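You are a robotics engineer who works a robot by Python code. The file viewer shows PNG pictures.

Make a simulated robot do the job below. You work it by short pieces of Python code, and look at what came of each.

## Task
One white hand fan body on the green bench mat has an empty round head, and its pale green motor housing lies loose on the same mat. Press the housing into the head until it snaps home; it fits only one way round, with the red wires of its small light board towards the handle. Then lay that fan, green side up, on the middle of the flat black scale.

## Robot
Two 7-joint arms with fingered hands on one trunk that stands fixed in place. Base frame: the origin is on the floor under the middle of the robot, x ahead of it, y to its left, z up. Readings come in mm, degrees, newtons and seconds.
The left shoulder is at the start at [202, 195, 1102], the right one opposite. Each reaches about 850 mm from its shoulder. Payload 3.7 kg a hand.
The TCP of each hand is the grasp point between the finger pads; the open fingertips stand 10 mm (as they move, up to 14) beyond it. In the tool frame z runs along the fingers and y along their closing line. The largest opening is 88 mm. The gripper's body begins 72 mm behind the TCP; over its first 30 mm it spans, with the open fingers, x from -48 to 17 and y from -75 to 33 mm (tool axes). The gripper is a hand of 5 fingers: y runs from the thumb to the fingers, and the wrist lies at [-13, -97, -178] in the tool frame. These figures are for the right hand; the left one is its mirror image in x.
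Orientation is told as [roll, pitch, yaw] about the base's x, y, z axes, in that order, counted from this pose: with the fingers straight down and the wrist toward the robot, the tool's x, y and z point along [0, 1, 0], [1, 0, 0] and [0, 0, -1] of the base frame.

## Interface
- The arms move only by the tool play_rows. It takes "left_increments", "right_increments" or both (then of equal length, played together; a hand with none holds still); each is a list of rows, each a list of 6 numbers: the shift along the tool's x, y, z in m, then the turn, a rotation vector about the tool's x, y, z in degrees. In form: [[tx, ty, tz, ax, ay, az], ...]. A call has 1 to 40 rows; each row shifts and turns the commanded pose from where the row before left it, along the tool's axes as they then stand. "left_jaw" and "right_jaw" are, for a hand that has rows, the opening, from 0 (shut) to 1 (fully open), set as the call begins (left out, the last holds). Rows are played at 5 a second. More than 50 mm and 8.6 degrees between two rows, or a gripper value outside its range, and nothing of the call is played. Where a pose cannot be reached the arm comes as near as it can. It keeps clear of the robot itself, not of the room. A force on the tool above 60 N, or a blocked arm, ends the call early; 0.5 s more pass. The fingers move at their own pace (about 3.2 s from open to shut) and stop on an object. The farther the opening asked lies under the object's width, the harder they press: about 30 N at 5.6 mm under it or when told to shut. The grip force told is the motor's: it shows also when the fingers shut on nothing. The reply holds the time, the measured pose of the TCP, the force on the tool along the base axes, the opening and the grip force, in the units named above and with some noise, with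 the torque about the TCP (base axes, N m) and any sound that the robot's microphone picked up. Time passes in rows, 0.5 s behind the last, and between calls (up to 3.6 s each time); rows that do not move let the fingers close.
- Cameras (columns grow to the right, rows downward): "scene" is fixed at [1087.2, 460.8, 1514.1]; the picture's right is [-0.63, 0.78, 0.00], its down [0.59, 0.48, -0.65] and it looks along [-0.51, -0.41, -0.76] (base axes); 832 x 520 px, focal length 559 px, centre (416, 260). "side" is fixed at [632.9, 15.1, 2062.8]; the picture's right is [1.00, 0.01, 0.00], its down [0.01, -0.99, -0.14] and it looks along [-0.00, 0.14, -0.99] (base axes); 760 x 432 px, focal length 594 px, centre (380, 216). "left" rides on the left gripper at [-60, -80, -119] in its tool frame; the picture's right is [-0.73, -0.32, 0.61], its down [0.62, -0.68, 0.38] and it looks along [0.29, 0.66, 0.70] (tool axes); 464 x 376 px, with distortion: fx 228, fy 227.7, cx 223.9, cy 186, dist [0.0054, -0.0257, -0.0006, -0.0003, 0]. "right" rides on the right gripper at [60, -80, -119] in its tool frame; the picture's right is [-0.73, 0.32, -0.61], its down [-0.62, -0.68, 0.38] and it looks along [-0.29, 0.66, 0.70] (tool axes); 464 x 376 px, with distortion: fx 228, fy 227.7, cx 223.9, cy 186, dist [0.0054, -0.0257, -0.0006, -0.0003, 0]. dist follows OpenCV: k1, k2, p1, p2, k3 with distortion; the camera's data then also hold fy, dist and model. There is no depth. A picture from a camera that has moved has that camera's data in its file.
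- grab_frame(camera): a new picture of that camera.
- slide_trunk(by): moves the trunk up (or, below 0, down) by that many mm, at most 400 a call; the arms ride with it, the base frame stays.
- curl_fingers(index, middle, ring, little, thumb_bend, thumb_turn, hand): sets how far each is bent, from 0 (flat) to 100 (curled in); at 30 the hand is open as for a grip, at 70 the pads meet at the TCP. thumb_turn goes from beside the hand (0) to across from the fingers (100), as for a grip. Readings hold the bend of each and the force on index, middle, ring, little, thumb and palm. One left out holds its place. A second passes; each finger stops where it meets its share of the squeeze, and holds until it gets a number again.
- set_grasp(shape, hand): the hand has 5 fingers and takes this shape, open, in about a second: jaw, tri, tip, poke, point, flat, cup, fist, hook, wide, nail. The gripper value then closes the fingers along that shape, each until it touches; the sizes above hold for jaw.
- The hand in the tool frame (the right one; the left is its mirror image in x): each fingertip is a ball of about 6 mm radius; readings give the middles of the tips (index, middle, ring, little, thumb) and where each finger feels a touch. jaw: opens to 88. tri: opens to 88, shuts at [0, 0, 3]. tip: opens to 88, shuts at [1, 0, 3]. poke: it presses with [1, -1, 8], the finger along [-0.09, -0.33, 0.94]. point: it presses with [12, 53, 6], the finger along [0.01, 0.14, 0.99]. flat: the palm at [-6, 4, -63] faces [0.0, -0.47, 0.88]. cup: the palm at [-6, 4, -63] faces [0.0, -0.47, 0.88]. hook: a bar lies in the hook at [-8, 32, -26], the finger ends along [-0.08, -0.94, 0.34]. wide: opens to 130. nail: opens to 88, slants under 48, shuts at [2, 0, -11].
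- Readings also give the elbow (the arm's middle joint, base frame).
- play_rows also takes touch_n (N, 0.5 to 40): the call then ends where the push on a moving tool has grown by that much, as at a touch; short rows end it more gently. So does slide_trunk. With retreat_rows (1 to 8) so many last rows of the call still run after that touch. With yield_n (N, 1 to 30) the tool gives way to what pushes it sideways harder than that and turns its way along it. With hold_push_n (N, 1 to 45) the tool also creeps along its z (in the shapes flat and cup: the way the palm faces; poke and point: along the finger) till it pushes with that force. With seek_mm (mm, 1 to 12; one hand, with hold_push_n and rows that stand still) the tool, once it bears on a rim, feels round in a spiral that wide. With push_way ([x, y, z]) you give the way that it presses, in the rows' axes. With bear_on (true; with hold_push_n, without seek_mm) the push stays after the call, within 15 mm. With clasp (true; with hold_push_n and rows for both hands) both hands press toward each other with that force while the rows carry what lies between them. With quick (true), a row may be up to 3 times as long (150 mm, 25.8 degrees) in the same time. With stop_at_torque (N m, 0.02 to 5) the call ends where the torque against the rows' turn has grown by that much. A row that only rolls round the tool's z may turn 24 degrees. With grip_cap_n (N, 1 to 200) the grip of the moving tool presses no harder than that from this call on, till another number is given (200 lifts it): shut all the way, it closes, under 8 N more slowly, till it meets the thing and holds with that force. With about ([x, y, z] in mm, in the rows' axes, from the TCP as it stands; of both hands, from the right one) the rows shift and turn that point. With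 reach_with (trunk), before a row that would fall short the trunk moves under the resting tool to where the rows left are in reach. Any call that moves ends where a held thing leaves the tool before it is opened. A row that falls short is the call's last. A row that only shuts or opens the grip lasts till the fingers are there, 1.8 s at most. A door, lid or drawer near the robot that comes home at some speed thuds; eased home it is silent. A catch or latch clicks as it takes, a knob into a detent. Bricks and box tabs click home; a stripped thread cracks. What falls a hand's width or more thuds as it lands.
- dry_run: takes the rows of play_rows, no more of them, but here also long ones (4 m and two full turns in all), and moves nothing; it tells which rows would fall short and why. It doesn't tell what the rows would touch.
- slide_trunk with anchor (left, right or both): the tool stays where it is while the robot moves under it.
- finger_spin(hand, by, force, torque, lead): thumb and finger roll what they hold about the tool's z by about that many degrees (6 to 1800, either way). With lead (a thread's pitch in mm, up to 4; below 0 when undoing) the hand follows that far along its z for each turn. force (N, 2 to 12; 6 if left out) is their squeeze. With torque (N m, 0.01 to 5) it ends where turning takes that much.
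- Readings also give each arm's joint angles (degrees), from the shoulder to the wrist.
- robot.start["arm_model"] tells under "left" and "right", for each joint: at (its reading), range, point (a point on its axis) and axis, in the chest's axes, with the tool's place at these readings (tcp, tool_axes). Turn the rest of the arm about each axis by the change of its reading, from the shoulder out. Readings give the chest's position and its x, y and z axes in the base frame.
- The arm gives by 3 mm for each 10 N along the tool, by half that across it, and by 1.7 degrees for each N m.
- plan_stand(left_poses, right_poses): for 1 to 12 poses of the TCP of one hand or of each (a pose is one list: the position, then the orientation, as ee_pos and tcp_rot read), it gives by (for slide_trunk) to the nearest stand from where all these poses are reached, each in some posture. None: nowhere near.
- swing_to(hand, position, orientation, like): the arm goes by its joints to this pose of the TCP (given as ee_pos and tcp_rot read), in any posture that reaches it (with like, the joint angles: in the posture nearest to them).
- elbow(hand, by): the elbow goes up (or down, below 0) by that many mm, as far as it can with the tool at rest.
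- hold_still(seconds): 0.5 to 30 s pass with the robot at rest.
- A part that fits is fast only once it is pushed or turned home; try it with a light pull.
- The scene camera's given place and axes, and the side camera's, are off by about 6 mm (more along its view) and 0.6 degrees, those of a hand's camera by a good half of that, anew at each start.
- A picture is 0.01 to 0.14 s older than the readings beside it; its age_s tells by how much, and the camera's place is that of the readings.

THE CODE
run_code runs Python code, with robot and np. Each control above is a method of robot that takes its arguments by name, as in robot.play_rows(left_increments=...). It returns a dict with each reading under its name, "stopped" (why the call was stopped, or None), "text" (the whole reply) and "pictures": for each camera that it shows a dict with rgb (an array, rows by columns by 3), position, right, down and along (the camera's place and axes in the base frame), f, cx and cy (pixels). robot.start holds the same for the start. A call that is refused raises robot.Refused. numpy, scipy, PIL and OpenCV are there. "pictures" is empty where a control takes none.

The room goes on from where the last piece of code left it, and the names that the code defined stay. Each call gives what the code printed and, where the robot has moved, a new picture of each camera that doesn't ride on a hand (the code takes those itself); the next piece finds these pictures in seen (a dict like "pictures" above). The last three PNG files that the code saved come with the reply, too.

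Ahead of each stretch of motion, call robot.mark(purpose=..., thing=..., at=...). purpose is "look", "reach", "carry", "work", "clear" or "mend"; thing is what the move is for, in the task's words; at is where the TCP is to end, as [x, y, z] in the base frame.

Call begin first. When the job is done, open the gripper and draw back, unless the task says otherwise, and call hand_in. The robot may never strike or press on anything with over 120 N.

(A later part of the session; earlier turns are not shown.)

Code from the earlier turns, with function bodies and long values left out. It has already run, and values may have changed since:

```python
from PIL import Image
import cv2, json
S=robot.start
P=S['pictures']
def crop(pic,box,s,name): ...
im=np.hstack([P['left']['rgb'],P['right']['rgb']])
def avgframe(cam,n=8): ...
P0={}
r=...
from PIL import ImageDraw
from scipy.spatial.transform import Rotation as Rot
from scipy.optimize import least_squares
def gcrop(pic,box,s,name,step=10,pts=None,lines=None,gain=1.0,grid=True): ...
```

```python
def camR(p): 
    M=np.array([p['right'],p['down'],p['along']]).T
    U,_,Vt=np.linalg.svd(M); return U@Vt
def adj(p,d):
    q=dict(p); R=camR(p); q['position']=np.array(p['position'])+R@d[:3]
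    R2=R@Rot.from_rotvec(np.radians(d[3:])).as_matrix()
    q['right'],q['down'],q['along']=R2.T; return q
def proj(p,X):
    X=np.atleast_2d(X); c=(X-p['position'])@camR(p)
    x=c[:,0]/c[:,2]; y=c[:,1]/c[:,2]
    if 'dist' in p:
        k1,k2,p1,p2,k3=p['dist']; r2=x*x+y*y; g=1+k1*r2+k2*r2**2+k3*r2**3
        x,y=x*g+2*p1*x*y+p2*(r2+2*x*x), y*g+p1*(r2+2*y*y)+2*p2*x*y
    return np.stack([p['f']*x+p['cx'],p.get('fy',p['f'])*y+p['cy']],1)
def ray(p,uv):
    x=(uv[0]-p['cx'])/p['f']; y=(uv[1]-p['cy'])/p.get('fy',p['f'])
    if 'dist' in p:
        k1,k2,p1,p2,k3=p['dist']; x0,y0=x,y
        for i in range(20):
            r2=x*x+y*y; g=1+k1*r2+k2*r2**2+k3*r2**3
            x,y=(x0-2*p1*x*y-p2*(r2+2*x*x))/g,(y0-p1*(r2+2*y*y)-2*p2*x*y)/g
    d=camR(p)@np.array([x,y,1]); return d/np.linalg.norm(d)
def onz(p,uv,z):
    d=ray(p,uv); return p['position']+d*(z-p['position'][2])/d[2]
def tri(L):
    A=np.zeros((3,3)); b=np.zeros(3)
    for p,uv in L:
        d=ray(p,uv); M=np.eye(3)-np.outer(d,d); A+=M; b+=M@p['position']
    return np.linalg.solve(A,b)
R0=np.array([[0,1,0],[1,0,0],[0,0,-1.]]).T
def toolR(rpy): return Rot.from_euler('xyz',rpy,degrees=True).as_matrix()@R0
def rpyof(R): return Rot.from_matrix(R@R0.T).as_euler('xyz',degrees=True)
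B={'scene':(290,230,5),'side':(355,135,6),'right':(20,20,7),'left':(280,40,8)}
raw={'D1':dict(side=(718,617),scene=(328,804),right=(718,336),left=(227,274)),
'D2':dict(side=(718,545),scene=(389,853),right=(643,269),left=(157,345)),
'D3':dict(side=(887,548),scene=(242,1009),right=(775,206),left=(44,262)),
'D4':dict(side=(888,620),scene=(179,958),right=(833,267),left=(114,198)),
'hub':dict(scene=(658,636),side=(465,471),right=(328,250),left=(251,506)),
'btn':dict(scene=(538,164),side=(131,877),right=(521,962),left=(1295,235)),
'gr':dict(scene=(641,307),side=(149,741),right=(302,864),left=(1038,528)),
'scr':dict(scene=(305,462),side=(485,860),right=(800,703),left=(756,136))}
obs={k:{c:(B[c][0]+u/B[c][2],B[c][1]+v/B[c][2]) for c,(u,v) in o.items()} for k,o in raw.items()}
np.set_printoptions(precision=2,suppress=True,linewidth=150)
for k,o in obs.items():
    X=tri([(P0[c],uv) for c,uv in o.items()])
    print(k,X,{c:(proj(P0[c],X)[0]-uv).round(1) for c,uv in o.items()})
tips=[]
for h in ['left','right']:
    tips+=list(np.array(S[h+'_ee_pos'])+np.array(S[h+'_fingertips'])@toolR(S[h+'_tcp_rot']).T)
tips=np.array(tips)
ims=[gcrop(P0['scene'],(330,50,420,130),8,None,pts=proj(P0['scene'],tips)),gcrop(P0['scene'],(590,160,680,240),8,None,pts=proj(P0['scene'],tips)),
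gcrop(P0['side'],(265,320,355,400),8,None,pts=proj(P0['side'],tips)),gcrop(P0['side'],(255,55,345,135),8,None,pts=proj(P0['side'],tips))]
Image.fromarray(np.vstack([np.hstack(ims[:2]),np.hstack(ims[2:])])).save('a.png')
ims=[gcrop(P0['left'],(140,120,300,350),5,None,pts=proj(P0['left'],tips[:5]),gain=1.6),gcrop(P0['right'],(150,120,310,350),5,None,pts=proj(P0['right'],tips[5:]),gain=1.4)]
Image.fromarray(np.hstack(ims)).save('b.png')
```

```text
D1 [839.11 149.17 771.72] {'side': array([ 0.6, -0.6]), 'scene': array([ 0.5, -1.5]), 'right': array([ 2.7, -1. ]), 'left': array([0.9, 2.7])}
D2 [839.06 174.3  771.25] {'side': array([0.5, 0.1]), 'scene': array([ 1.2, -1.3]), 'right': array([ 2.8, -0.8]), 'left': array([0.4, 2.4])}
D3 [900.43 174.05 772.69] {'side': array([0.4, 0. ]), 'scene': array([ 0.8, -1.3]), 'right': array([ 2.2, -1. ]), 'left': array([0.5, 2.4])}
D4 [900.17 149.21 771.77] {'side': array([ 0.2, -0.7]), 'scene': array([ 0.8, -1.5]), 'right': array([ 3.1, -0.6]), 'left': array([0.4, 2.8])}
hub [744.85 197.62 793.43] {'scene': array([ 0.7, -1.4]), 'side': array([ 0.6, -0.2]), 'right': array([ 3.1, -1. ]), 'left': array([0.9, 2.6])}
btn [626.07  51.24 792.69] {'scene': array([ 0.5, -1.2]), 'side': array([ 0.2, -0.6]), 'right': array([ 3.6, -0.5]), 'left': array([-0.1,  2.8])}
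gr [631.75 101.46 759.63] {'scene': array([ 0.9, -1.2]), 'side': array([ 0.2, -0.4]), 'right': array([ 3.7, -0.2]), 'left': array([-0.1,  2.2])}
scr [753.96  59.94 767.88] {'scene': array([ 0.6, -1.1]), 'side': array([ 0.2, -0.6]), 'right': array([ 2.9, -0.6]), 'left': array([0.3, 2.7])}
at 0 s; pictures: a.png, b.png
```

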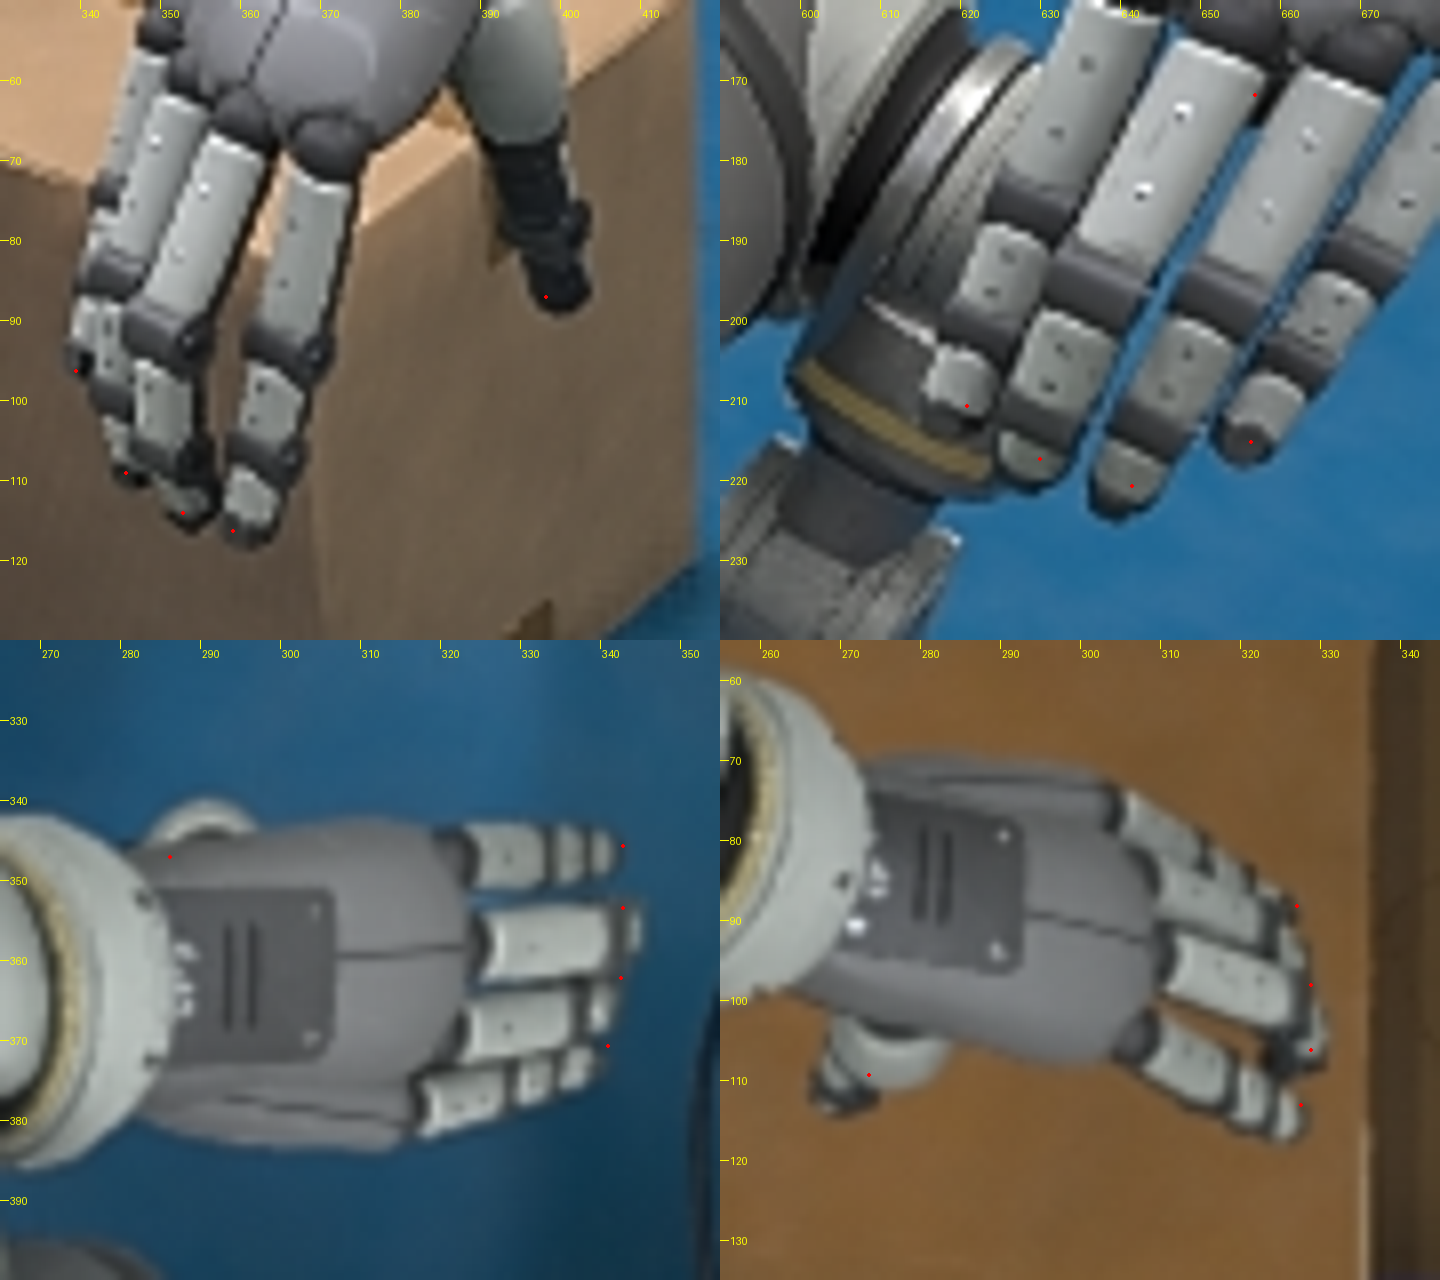

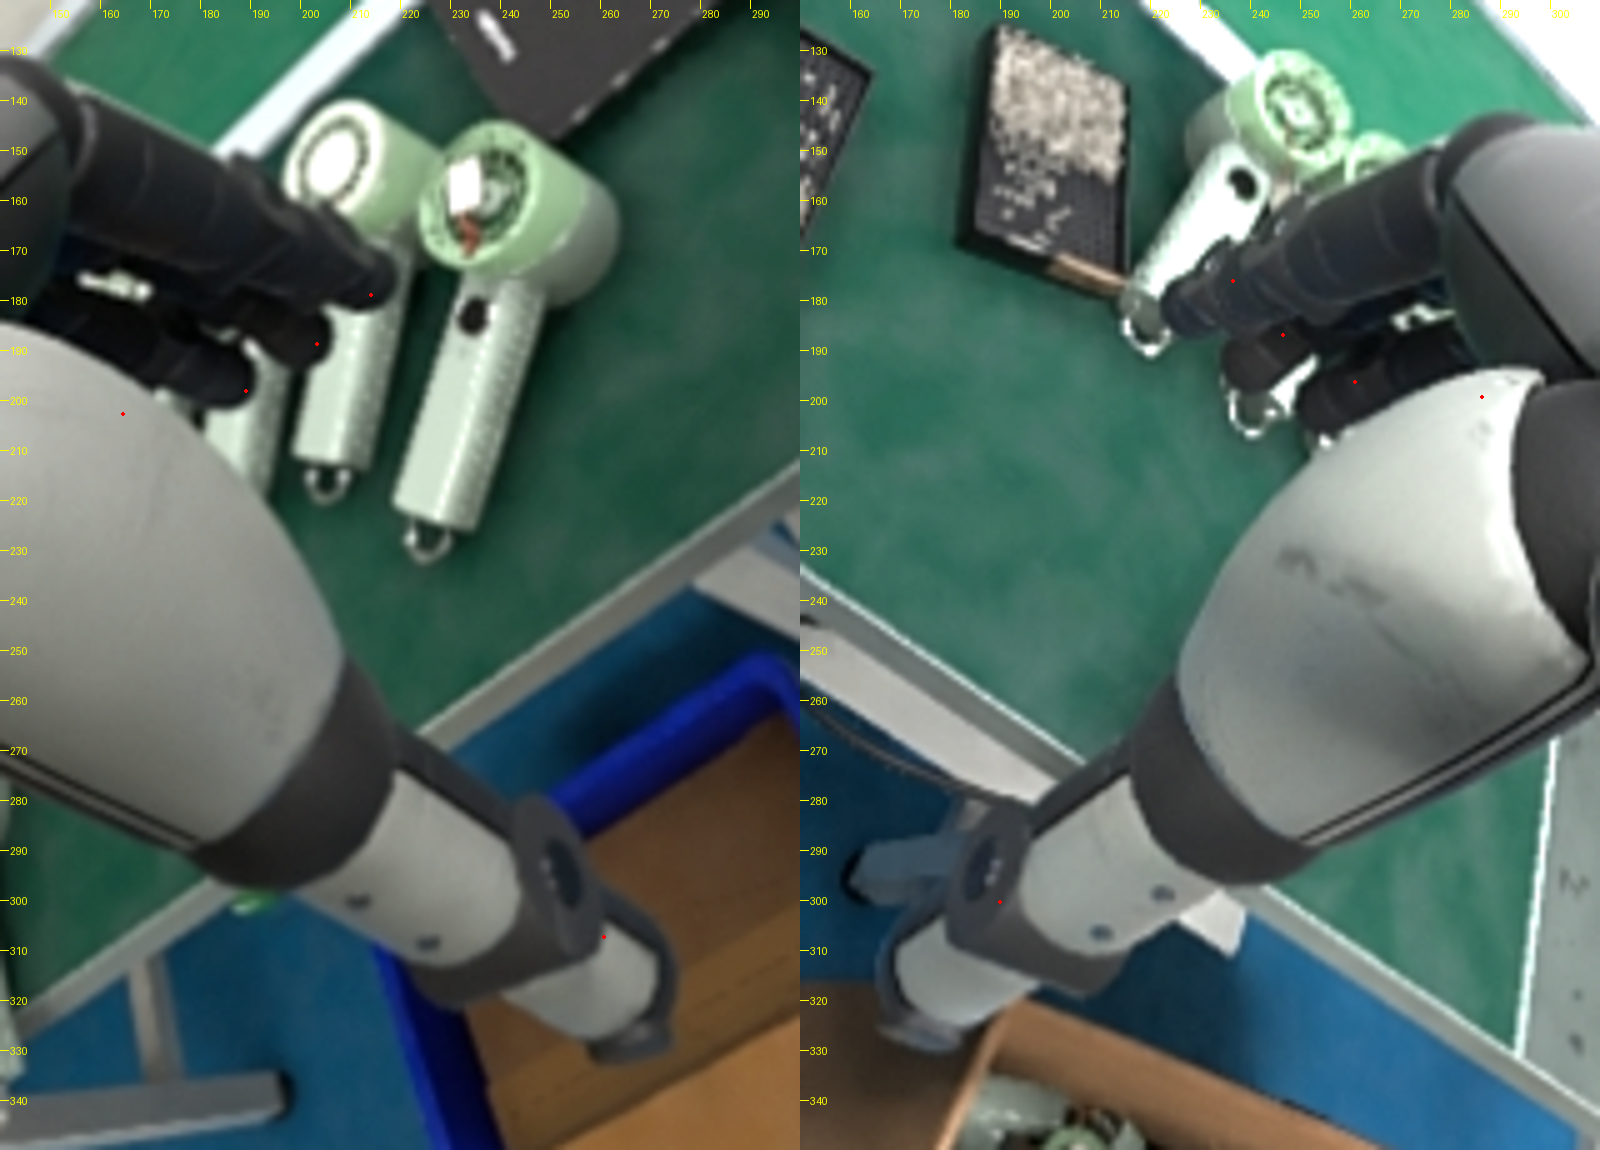

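```python
cams=['scene','side','left','right']
# extra landmarks
obs['btnL']=dict(scene=(480+459/6,380+291/6),left=(140+473/5,120+316/5))
obs['btnR']=dict(scene=(90+715/6,190+576/6),right=(150+(1242-800)/5,120+183/5))
known=[('scene',tips[9],(399.2,86.0),.7),('scene',tips[5],(361,115),.7),('scene',tips[6],(354,113),.7),
('scene',tips[0],(619,210),.8),('scene',tips[1],(629,217),.8),('scene',tips[2],(639.7,220.8),.8),('scene',tips[3],(655.3,214.7),.8),
('left',tips[0],(211.5,174.5),2),('left',tips[1],(199.5,186),2),('left',tips[2],(184.5,194),2),
('right',tips[5],(229.5,180.5),2),('right',tips[6],(241,191),2),('right',tips[7],(256,199.5),2),
('side',tips[5],(340.5,346.8),1.5),('side',tips[0],(326,114.6),1.5)]
names=list(obs)
X0=np.array([tri([(P0[c],uv) for c,uv in obs[k].items()]) for k in names])
sig={'scene':[4,4,7,.4,.4,.4],'side':[4,4,7,.4,.4,.4],'left':[2.5,2.5,4,.25,.25,.25],'right':[2.5,2.5,4,.25,.25,.25]}
def res(x):
    D=x[:24].reshape(4,6); X=x[24:].reshape(-1,3); C={c:adj(P0[c],D[i]) for i,c in enumerate(cams)}
    r=[D[i]/sig[c] for i,c in enumerate(cams)]
    for k,Xk in zip(names,X):
        for c,uv in obs[k].items(): r.append((proj(C[c],Xk)[0]-uv)/.3)
    for c,Xk,uv,s in known: r.append((proj(C[c],Xk)[0]-uv)/s)
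    r.append((X[:4,2]-X[:4,2].mean())/.2)
    r.append([(X[names.index('btn'),2]-X[names.index(k),2])/.5 for k in ('btnL','btnR')])
    return np.concatenate(r)
sol=least_squares(res,np.r_[np.zeros(24),X0.ravel()])
D=sol.x[:24].reshape(4,6); print(D,sol.cost)
XL=dict(zip(names,sol.x[24:].reshape(-1,3)))
for k in XL: print(k,XL[k])
DC=dict(zip(cams,D)); C0={c:adj(P0[c],DC[c]) for c in cams}
def rect(p,c,z,half=45,s=8):
    n=int(2*half*s); g=(np.arange(n)+.5)/s-half
    Xg,Yg=np.meshgrid(c[0]+g,c[1]-g)
    uv=proj(p,np.stack([Xg.ravel(),Yg.ravel(),np.full(n*n,z)],1))-.5
    return cv2.remap(p['rgb'],uv[:,0].reshape(n,n).astype('f4'),uv[:,1].reshape(n,n).astype('f4'),cv2.INTER_CUBIC)
ims=[gcrop(P0['scene'],(392,325,456,392),11,None),gcrop(P0['side'],(405,190,453,238),704/48,None),gcrop(P0['right'],(35,30,99,97),11,None),gcrop(P0['left'],(287,75,351,139),11,None,gain=1.6)]
Image.fromarray(np.hstack([np.vstack(ims[:2]),np.vstack(ims[2:])])).save('a.png')
ims=[gcrop(P0['scene'],(385,252,449,316),11,None),gcrop(P0['side'],(355,235,403,283),704/48,None),gcrop(P0['right'],(34,108,98,172),11,None),gcrop(P0['left'],(380,64,444,128),11,None,gain=1.6)]
Image.fromarray(np.hstack([np.vstack(ims[:2]),np.vstack(ims[2:])])).save('b.png')
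```

```text
[[-1.97 -0.77 -6.56 -0.24  0.1  -0.24]
 [ 0.65 -0.43 -0.73  0.09  0.18  0.09]
 [ 1.9   1.72  7.22 -0.36  0.05 -0.17]
 [ 4.14 -2.47  1.15  0.02  0.17 -0.12]] 22.709114524181075
D1 [844.   151.1  767.18]
D2 [843.93 176.22 767.14]
D3 [905.7  175.95 767.3 ]
D4 [905.56 151.18 767.18]
hub [748.95 199.69 789.41]
btn [630.11  52.64 788.66]
gr [635.47 103.17 755.59]
scr [758.57  61.35 763.57]
btnL [719.53 412.49 788.68]
btnR [ 864.16 -156.13  788.7 ]
at 0 s; pictures: a.png, b.png
```

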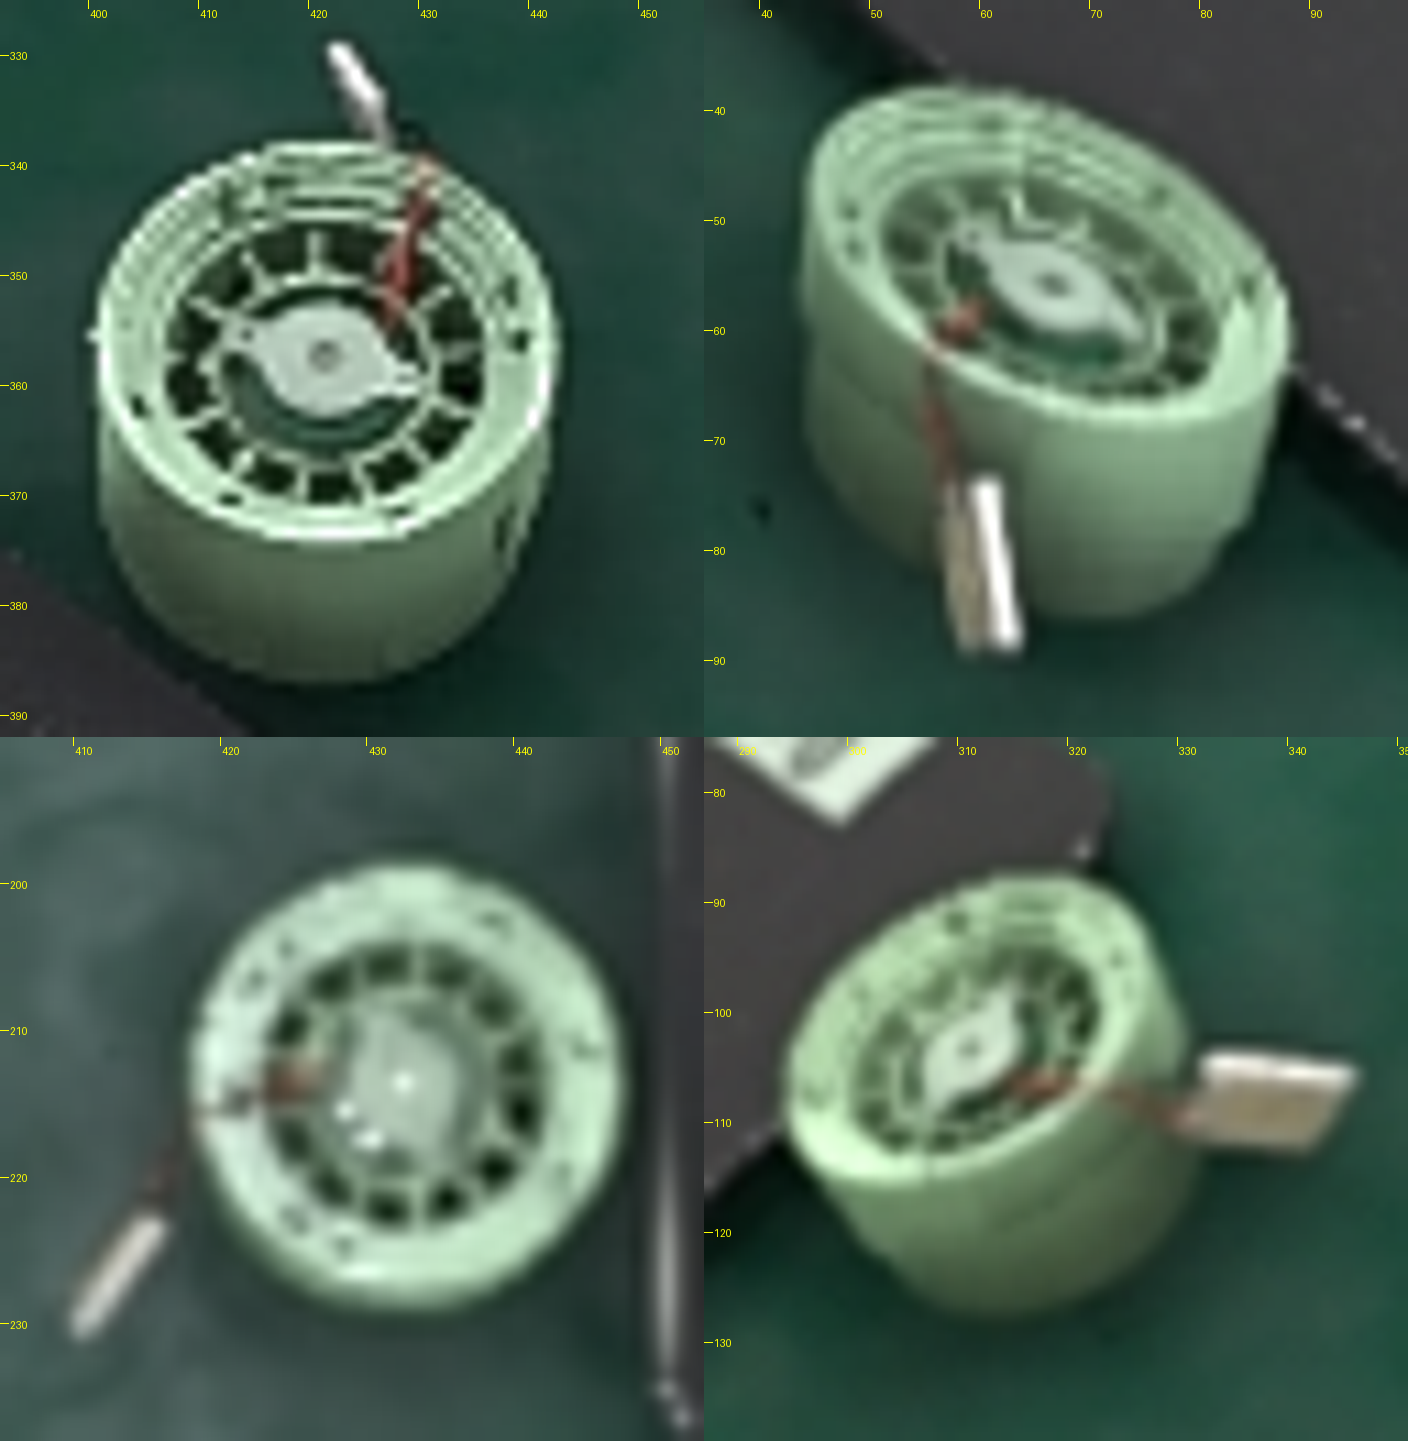

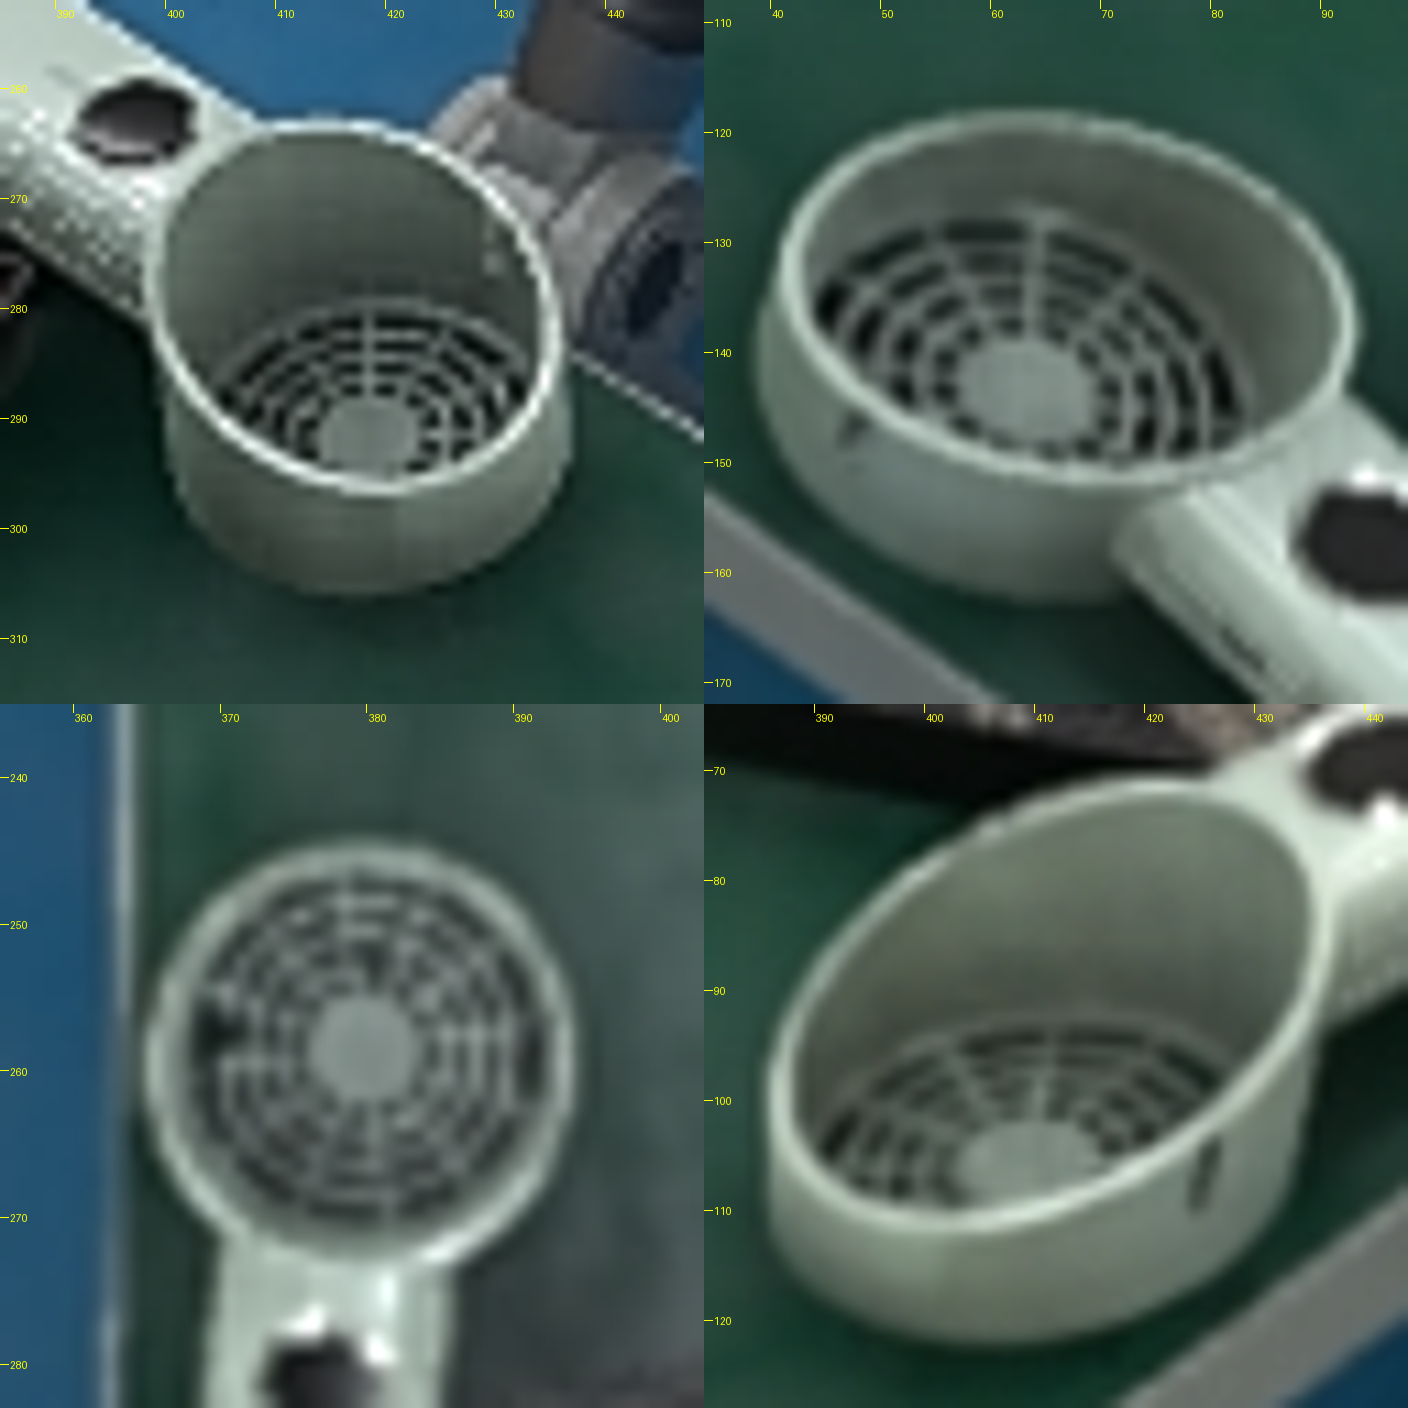

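```python
def cv(pts,x0,y0,s,ox=0,oy=0): return np.array([(x0+(u-ox)/s,y0+(v-oy)/s) for u,v in pts])
TH=np.radians(np.arange(0,361,1.))
def ring(cx,cy,z,r,a=0,b=0): 
    return np.stack([cx+r*np.cos(TH),cy+r*np.sin(TH),z+a*np.cos(TH)+b*np.sin(TH)],1)
def cdist(L,pts):
    A=L[:-1]; E=L[1:]-A; out=[]
    for p in pts:
        t=np.clip(((p-A)*E).sum(1)/(E*E).sum(1),0,1); d=p-(A+t[:,None]*E); n=np.linalg.norm(d,axis=1); i=n.argmin()
        out.append(n[i]*np.sign(E[i,0]*d[i,1]-E[i,1]*d[i,0]))
    return np.array(out)
rimH={'scene':cv([(320,125),(420,147),(500,205),(545,280),(553,350),(530,420),(460,473),(380,488),(290,467),(210,412),(160,330),(153,270),(175,200),(240,142)],385,252,11),
'right':cv([(1030,117),(1150,136),(1260,190),(1330,265),(1347,330),(1320,405),(1220,468),(1120,479),(1000,460),(880,403),(805,325),(788,265),(820,190),(910,135)],34,108,11,704,0),
'left':cv([(1160,787),(1260,812),(1315,880),(1320,950),(1275,1060),(1180,1150),(1060,1205),(950,1222),(850,1200),(790,1145),(782,1070),(835,965),(930,870),(1050,805)],380,64,11,704,704),
'side':cv([(360,856),(470,882),(545,960),(567,1055),(540,1160),(470,1235),(240,1225),(175,1150),(155,1060),(180,960),(255,885)],355,235,704/48,0,704)}
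f=lambda x:np.concatenate([cdist(proj(C0[c],ring(*x)),p) for c,p in rimH.items()])
s=least_squares(f,[635,103,782,30,0,-6]); HEAD=s.x; print('head rim',s.x,np.std(s.fun),np.degrees(np.arctan2(s.x[5],s.x[4])))
botH={'scene':cv([(360,596),(260,577),(460,577),(195,525),(540,510)],385,252,11),'right':cv([(1050,601),(930,578),(820,505)],34,108,11,704,0),'left':cv([(1000,1346),(880,1328),(1130,1322),(1240,1255)],380,64,11,704,704)}
s=least_squares(lambda x:np.concatenate([cdist(proj(C0[c],ring(HEAD[0],HEAD[1],*x)),p) for c,p in botH.items()]),[752,30]); print('head bottom',s.x,s.fun)
topG={'scene':cv([(320,141),(440,170),(520,240),(558,340),(530,440),(440,520),(325,543),(210,518),(125,440),(97,335),(130,245),(210,172)],392,325,11),
'right':cv([(930,86),(1050,108),(1170,168),(1260,255),(1291,335),(1250,402),(1160,422),(1040,405),(920,350),(830,270),(806,190),(840,118)],35,30,11,704,0),
'left':cv([(1030,874),(1120,905),(1153,975),(1120,1060),(1030,1140),(900,1184),(815,1160),(785,1085),(830,990),(920,912)],287,75,11,704,737),
'side':cv([(405,864),(520,897),(600,975),(627,1075),(300,892),(220,970),(189,1075)],405,190,704/48,0,737)}
s=least_squares(lambda x:np.concatenate([cdist(proj(C0[c],ring(*x)),p) for c,p in topG.items()]),[749,200,795,31,0,0]); HOUS=s.x; print('housing top',s.x,np.std(s.fun))
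botG={'right':cv([(1090,618),(1020,610),(1170,598),(900,560),(835,495)],35,30,11,704,0),'left':cv([(1000,1314),(920,1290),(1090,1295),(1160,1240)],287,75,11,704,737)}
s=least_squares(lambda x:np.concatenate([cdist(proj(C0[c],ring(HOUS[0],HOUS[1],*x)),p) for c,p in botG.items()]),[752,29]); print('housing bottom',s.x,s.fun)
print('board tip top',tri([(C0['scene'],cv([(335,45)],392,325,11)[0]),(C0['left'],cv([(1355,1072)],287,75,11,704,737)[0]),(C0['right'],cv([(1012,645)],35,30,11,704,0)[0])]))
print('board root top',tri([(C0['scene'],cv([(378,105)],392,325,11)[0]),(C0['left'],cv([(1208,1062)],287,75,11,704,737)[0]),(C0['right'],cv([(987,482)],35,30,11,704,0)[0])]))
print('board tip bottom',tri([(C0['left'],cv([(1312,1148)],287,75,11,704,737)[0]),(C0['right'],cv([(965,652)],35,30,11,704,0)[0])]))
# handle end
for z in (785,):
    print('handle end side',onz(C0['side'],(355+105/6,135+1118/6),z),'right',onz(C0['right'],(20+808/7,20+1256/7),z))
print('ring',tri([(C0['side'],(355+101/6,135+1163/6)),(C0['right'],(20+845/7,20+1325/7))]))
ims=[rect(C0[c],HOUS[:2],HOUS[2]-3,45,6) for c in cams]
Image.fromarray(np.vstack([np.hstack(ims[:2]),np.hstack(ims[2:])])).save('a.png')
```

```text
head rim [635.68  99.8  785.95  30.64  -1.06  -7.28] 0.31743022157759904 -98.26439583473307
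head bottom [752.83  30.99] [ 0.05 -0.07  0.59 -0.62  1.   -1.19 -0.54 -0.05  0.39  0.75  0.23 -0.41]
housing top [749.16 200.18 794.17  31.22   0.12  -0.19] 0.28784976817412544
housing bottom [747.74  27.17] [ 0.11  0.09  0.13  0.29  0.12 -0.5  -0.   -0.11 -0.25]
board tip top [701.8  163.68 775.59]
board root top [712.54 179.2  787.8 ]
board tip bottom [705.12 172.26 762.98]
handle end side [622.05 -32.28 785.  ] right [616.09 -31.21 785.  ]
ring [620.62 -49.19 759.09]
at 0 s; pictures: a.png
```

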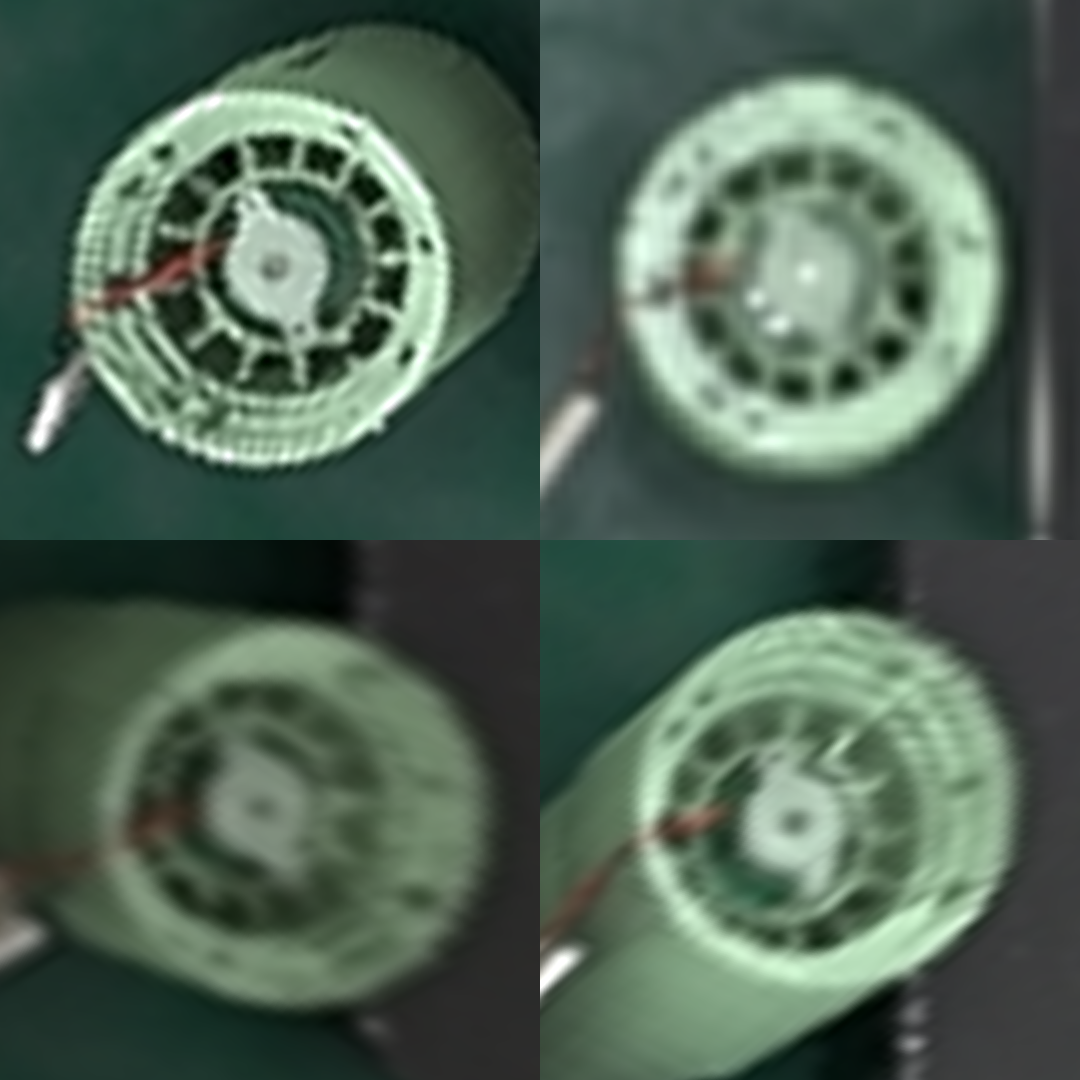

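```python
s=least_squares(lambda x:np.concatenate([cdist(proj(C0[c],ring(*x)),p) for c,p in botH.items()]+[[(x[0]-635.5)/.3,(x[1]-103.4)/.3]]),[635.5,103.4,752,30,0,0]); print('head bottom',s.x,s.fun)
ims=[gcrop(P0['scene'],(350,230,414,280),11,None),gcrop(P0['side'],(355,295,403,335),704/48,None),gcrop(P0['right'],(95,170,159,220),11,None),gcrop(P0['scene'],(220,245,268,285),704/48,None)]
Image.fromarray(np.hstack([np.vstack(ims[:2]),np.vstack(ims[2:])])).save('a.png')
ims=[gcrop(P0['scene'],(152,270,216,334),11,None),gcrop(P0['side'],(484,360,532,408),704/48,None),gcrop(P0['scene'],(488,394,558,464),704/70,None),gcrop(P0['side'],(408,108,456,156),704/48,None)]
Image.fromarray(np.hstack([np.vstack(ims[:2]),np.vstack(ims[2:])])).save('b.png')
gcrop(P0['side'],(430,360,540,432),10,'c.png')
```

```text
head bottom [635.51 103.4  752.25  30.13  -0.19   3.29] [-0.14  0.03  0.1   0.17 -0.07 -0.15  0.06 -0.05  0.03 -0.06  0.11 -0.    0.03 -0.01]
at 0 s; pictures: a.png, b.png, c.png
```

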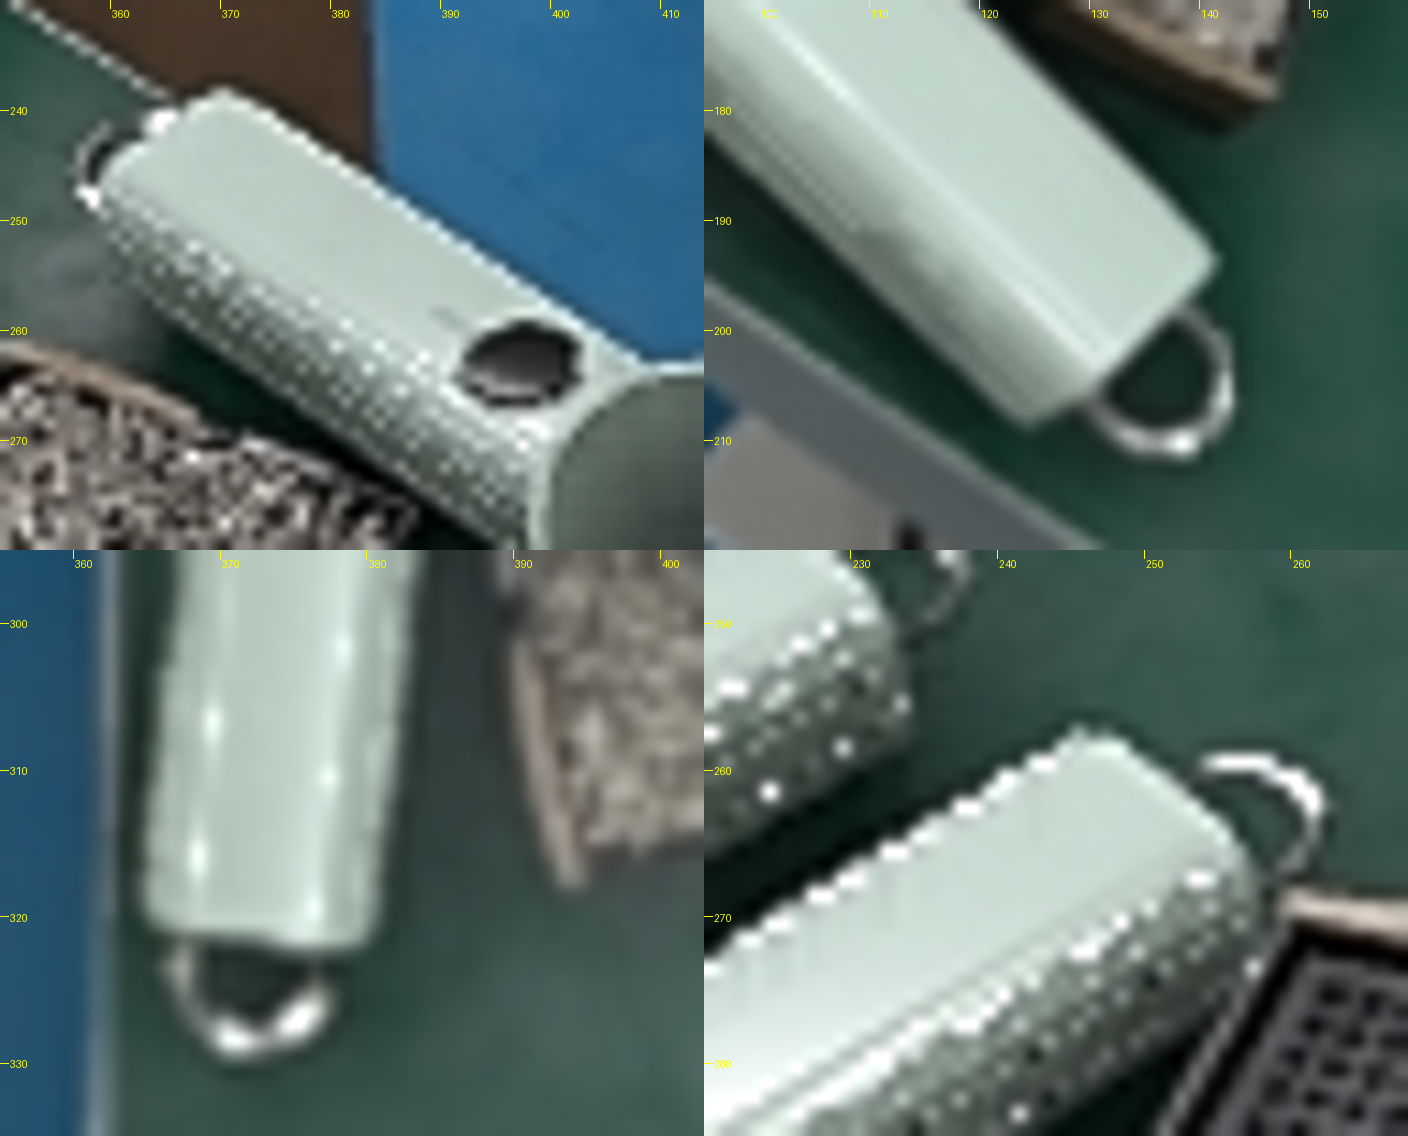

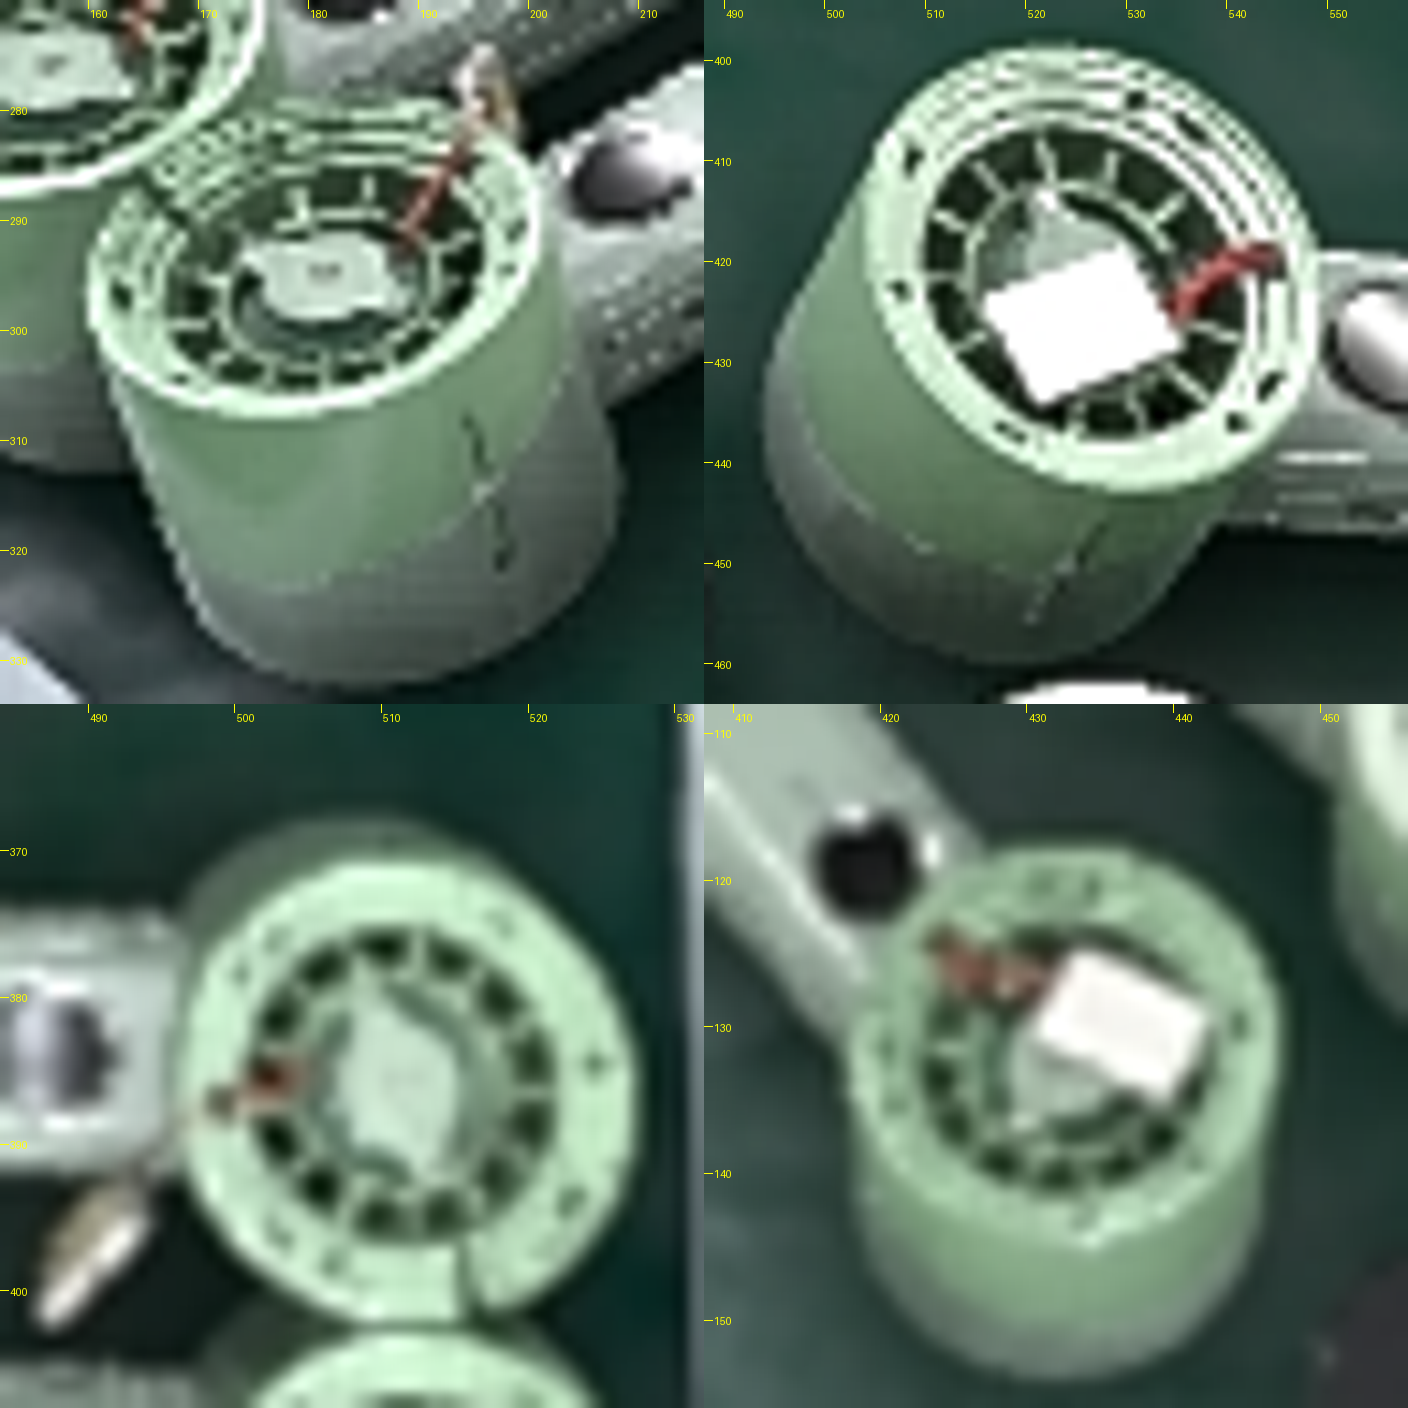

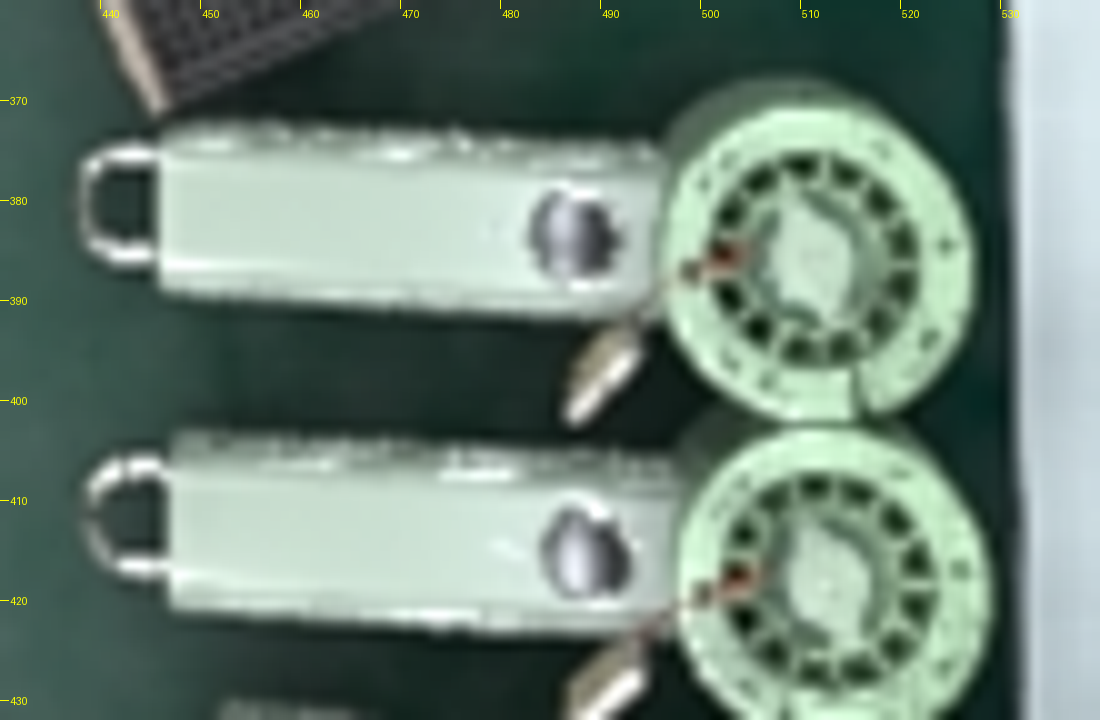

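```python
topA={'scene':cv([(330,98),(450,112),(525,160),(543,225),(510,310),(410,387),(280,418),(170,402),(102,350),(87,290),(120,205),(210,130)],152,270,11),
'side':cv([(400,862),(530,905),(610,990),(638,1095),(605,1215),(200,1200),(176,1080),(215,955),(300,882)],484,360,704/48,0,704)}
s=least_squares(lambda x:np.concatenate([cdist(proj(C0[c],ring(*x)),p) for c,p in topA.items()]),[905,-157,810,31,0,0]); ASM=s.x; print('assembled top',s.x,np.std(s.fun))
hA=cv([(507,918),(596,1062),(571,1200),(331,1265),(279,1240),(240,974),(273,940)],484,360,704/48,0,704)
hL=cv([(492,921),(584,1046),(563,1174),(344,1247),(294,1220),(254,980),(287,948)],405,190,704/48,0,737)
A=np.array([onz(C0['side'],u,ASM[2]-3) for u in hA])
A=np.array([onz(C0['side'],u,ASM[2]-3+.108*(a[0]-ASM[0])) for u,a in zip(hA,A)])[:,:2]
L=np.array([onz(C0['side'],u,HOUS[2]-3) for u in hL])[:,:2]
def rot2(A,L):
    a=A-A.mean(0); l=L-L.mean(0); return np.degrees(np.arctan2((a[:,0]*l[:,1]-a[:,1]*l[:,0]).sum(),(a*l).sum()))
ang=lambda v:np.degrees(np.arctan2(v[...,1],v[...,0]))
print('loose - assembled',rot2(A,L), ang(A-ASM[:2]),ang(L-HOUS[:2]),np.linalg.norm(L-HOUS[:2],axis=1))
e=onz(C0['side'],(446,380.7),770); b=onz(C0['side'],(487.3,383.5),788.7); print(e,b,ang(e-b),ang(e-ASM[:3]))
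e2=onz(C0['side'],(372.7,321.8),770); print(e2,ang(e2-XL['btn']),ang(e2-XL['gr']),ang(XL['btn']-XL['gr']))
print('end top',tri([(C0['side'],(372.7,321.8)),(C0['right'],cv([(1150,335)],95,170,11,704,0)[0]),(C0['scene'],cv([(160,132)],350,230,11)[0])]))
# scale outline
for uv in [(450,146),(526,146),(526.5,243.3),(449.5,242.3)]: print(onz(C0['side'],uv,767))
for uv in [(364,150),(362,300)]: print('edge',onz(C0['side'],uv,748))
for uv in [(387.5,284.5),(438,273),(445.5,305),(394,317.5)]: print('tray',onz(C0['side'],uv,763))
```

```text
assembled top [ 908.75 -158.68  813.32   31.08    3.78    0.16] 0.2084649913175245
loose - assembled 2.024150098155784 [  57.18    8.87  -32.27 -111.78 -128.39  145.47  130.88] [  61.97   11.36  -30.92 -110.04 -127.94  147.26  132.41] [26.97 26.79 26.96 26.75 26.91 26.81 26.21]
[ 779.49 -154.81  770.  ] [ 863.62 -156.95  788.7 ] 178.5393008045551 178.28550864632524
[622.36 -33.82 770.  ] -95.11849840610152 -95.4677031750161 -96.0642328777242
end top [621.31 -33.3  773.78]
[790.07 356.79 767.  ]
[960.68 359.12 767.  ]
[957.16 139.98 767.  ]
[788.23 139.96 767.  ]
edge [596.79 349.79 748.  ]
edge [598.    12.17 748.  ]
tray [653.36  46.34 763.  ]
tray [763.37  72.72 763.  ]
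tray [779.59   3.81 763.  ]
tray [668.2  -24.35 763.  ]
at 0 s; pictures: none, as the robot has not moved
```

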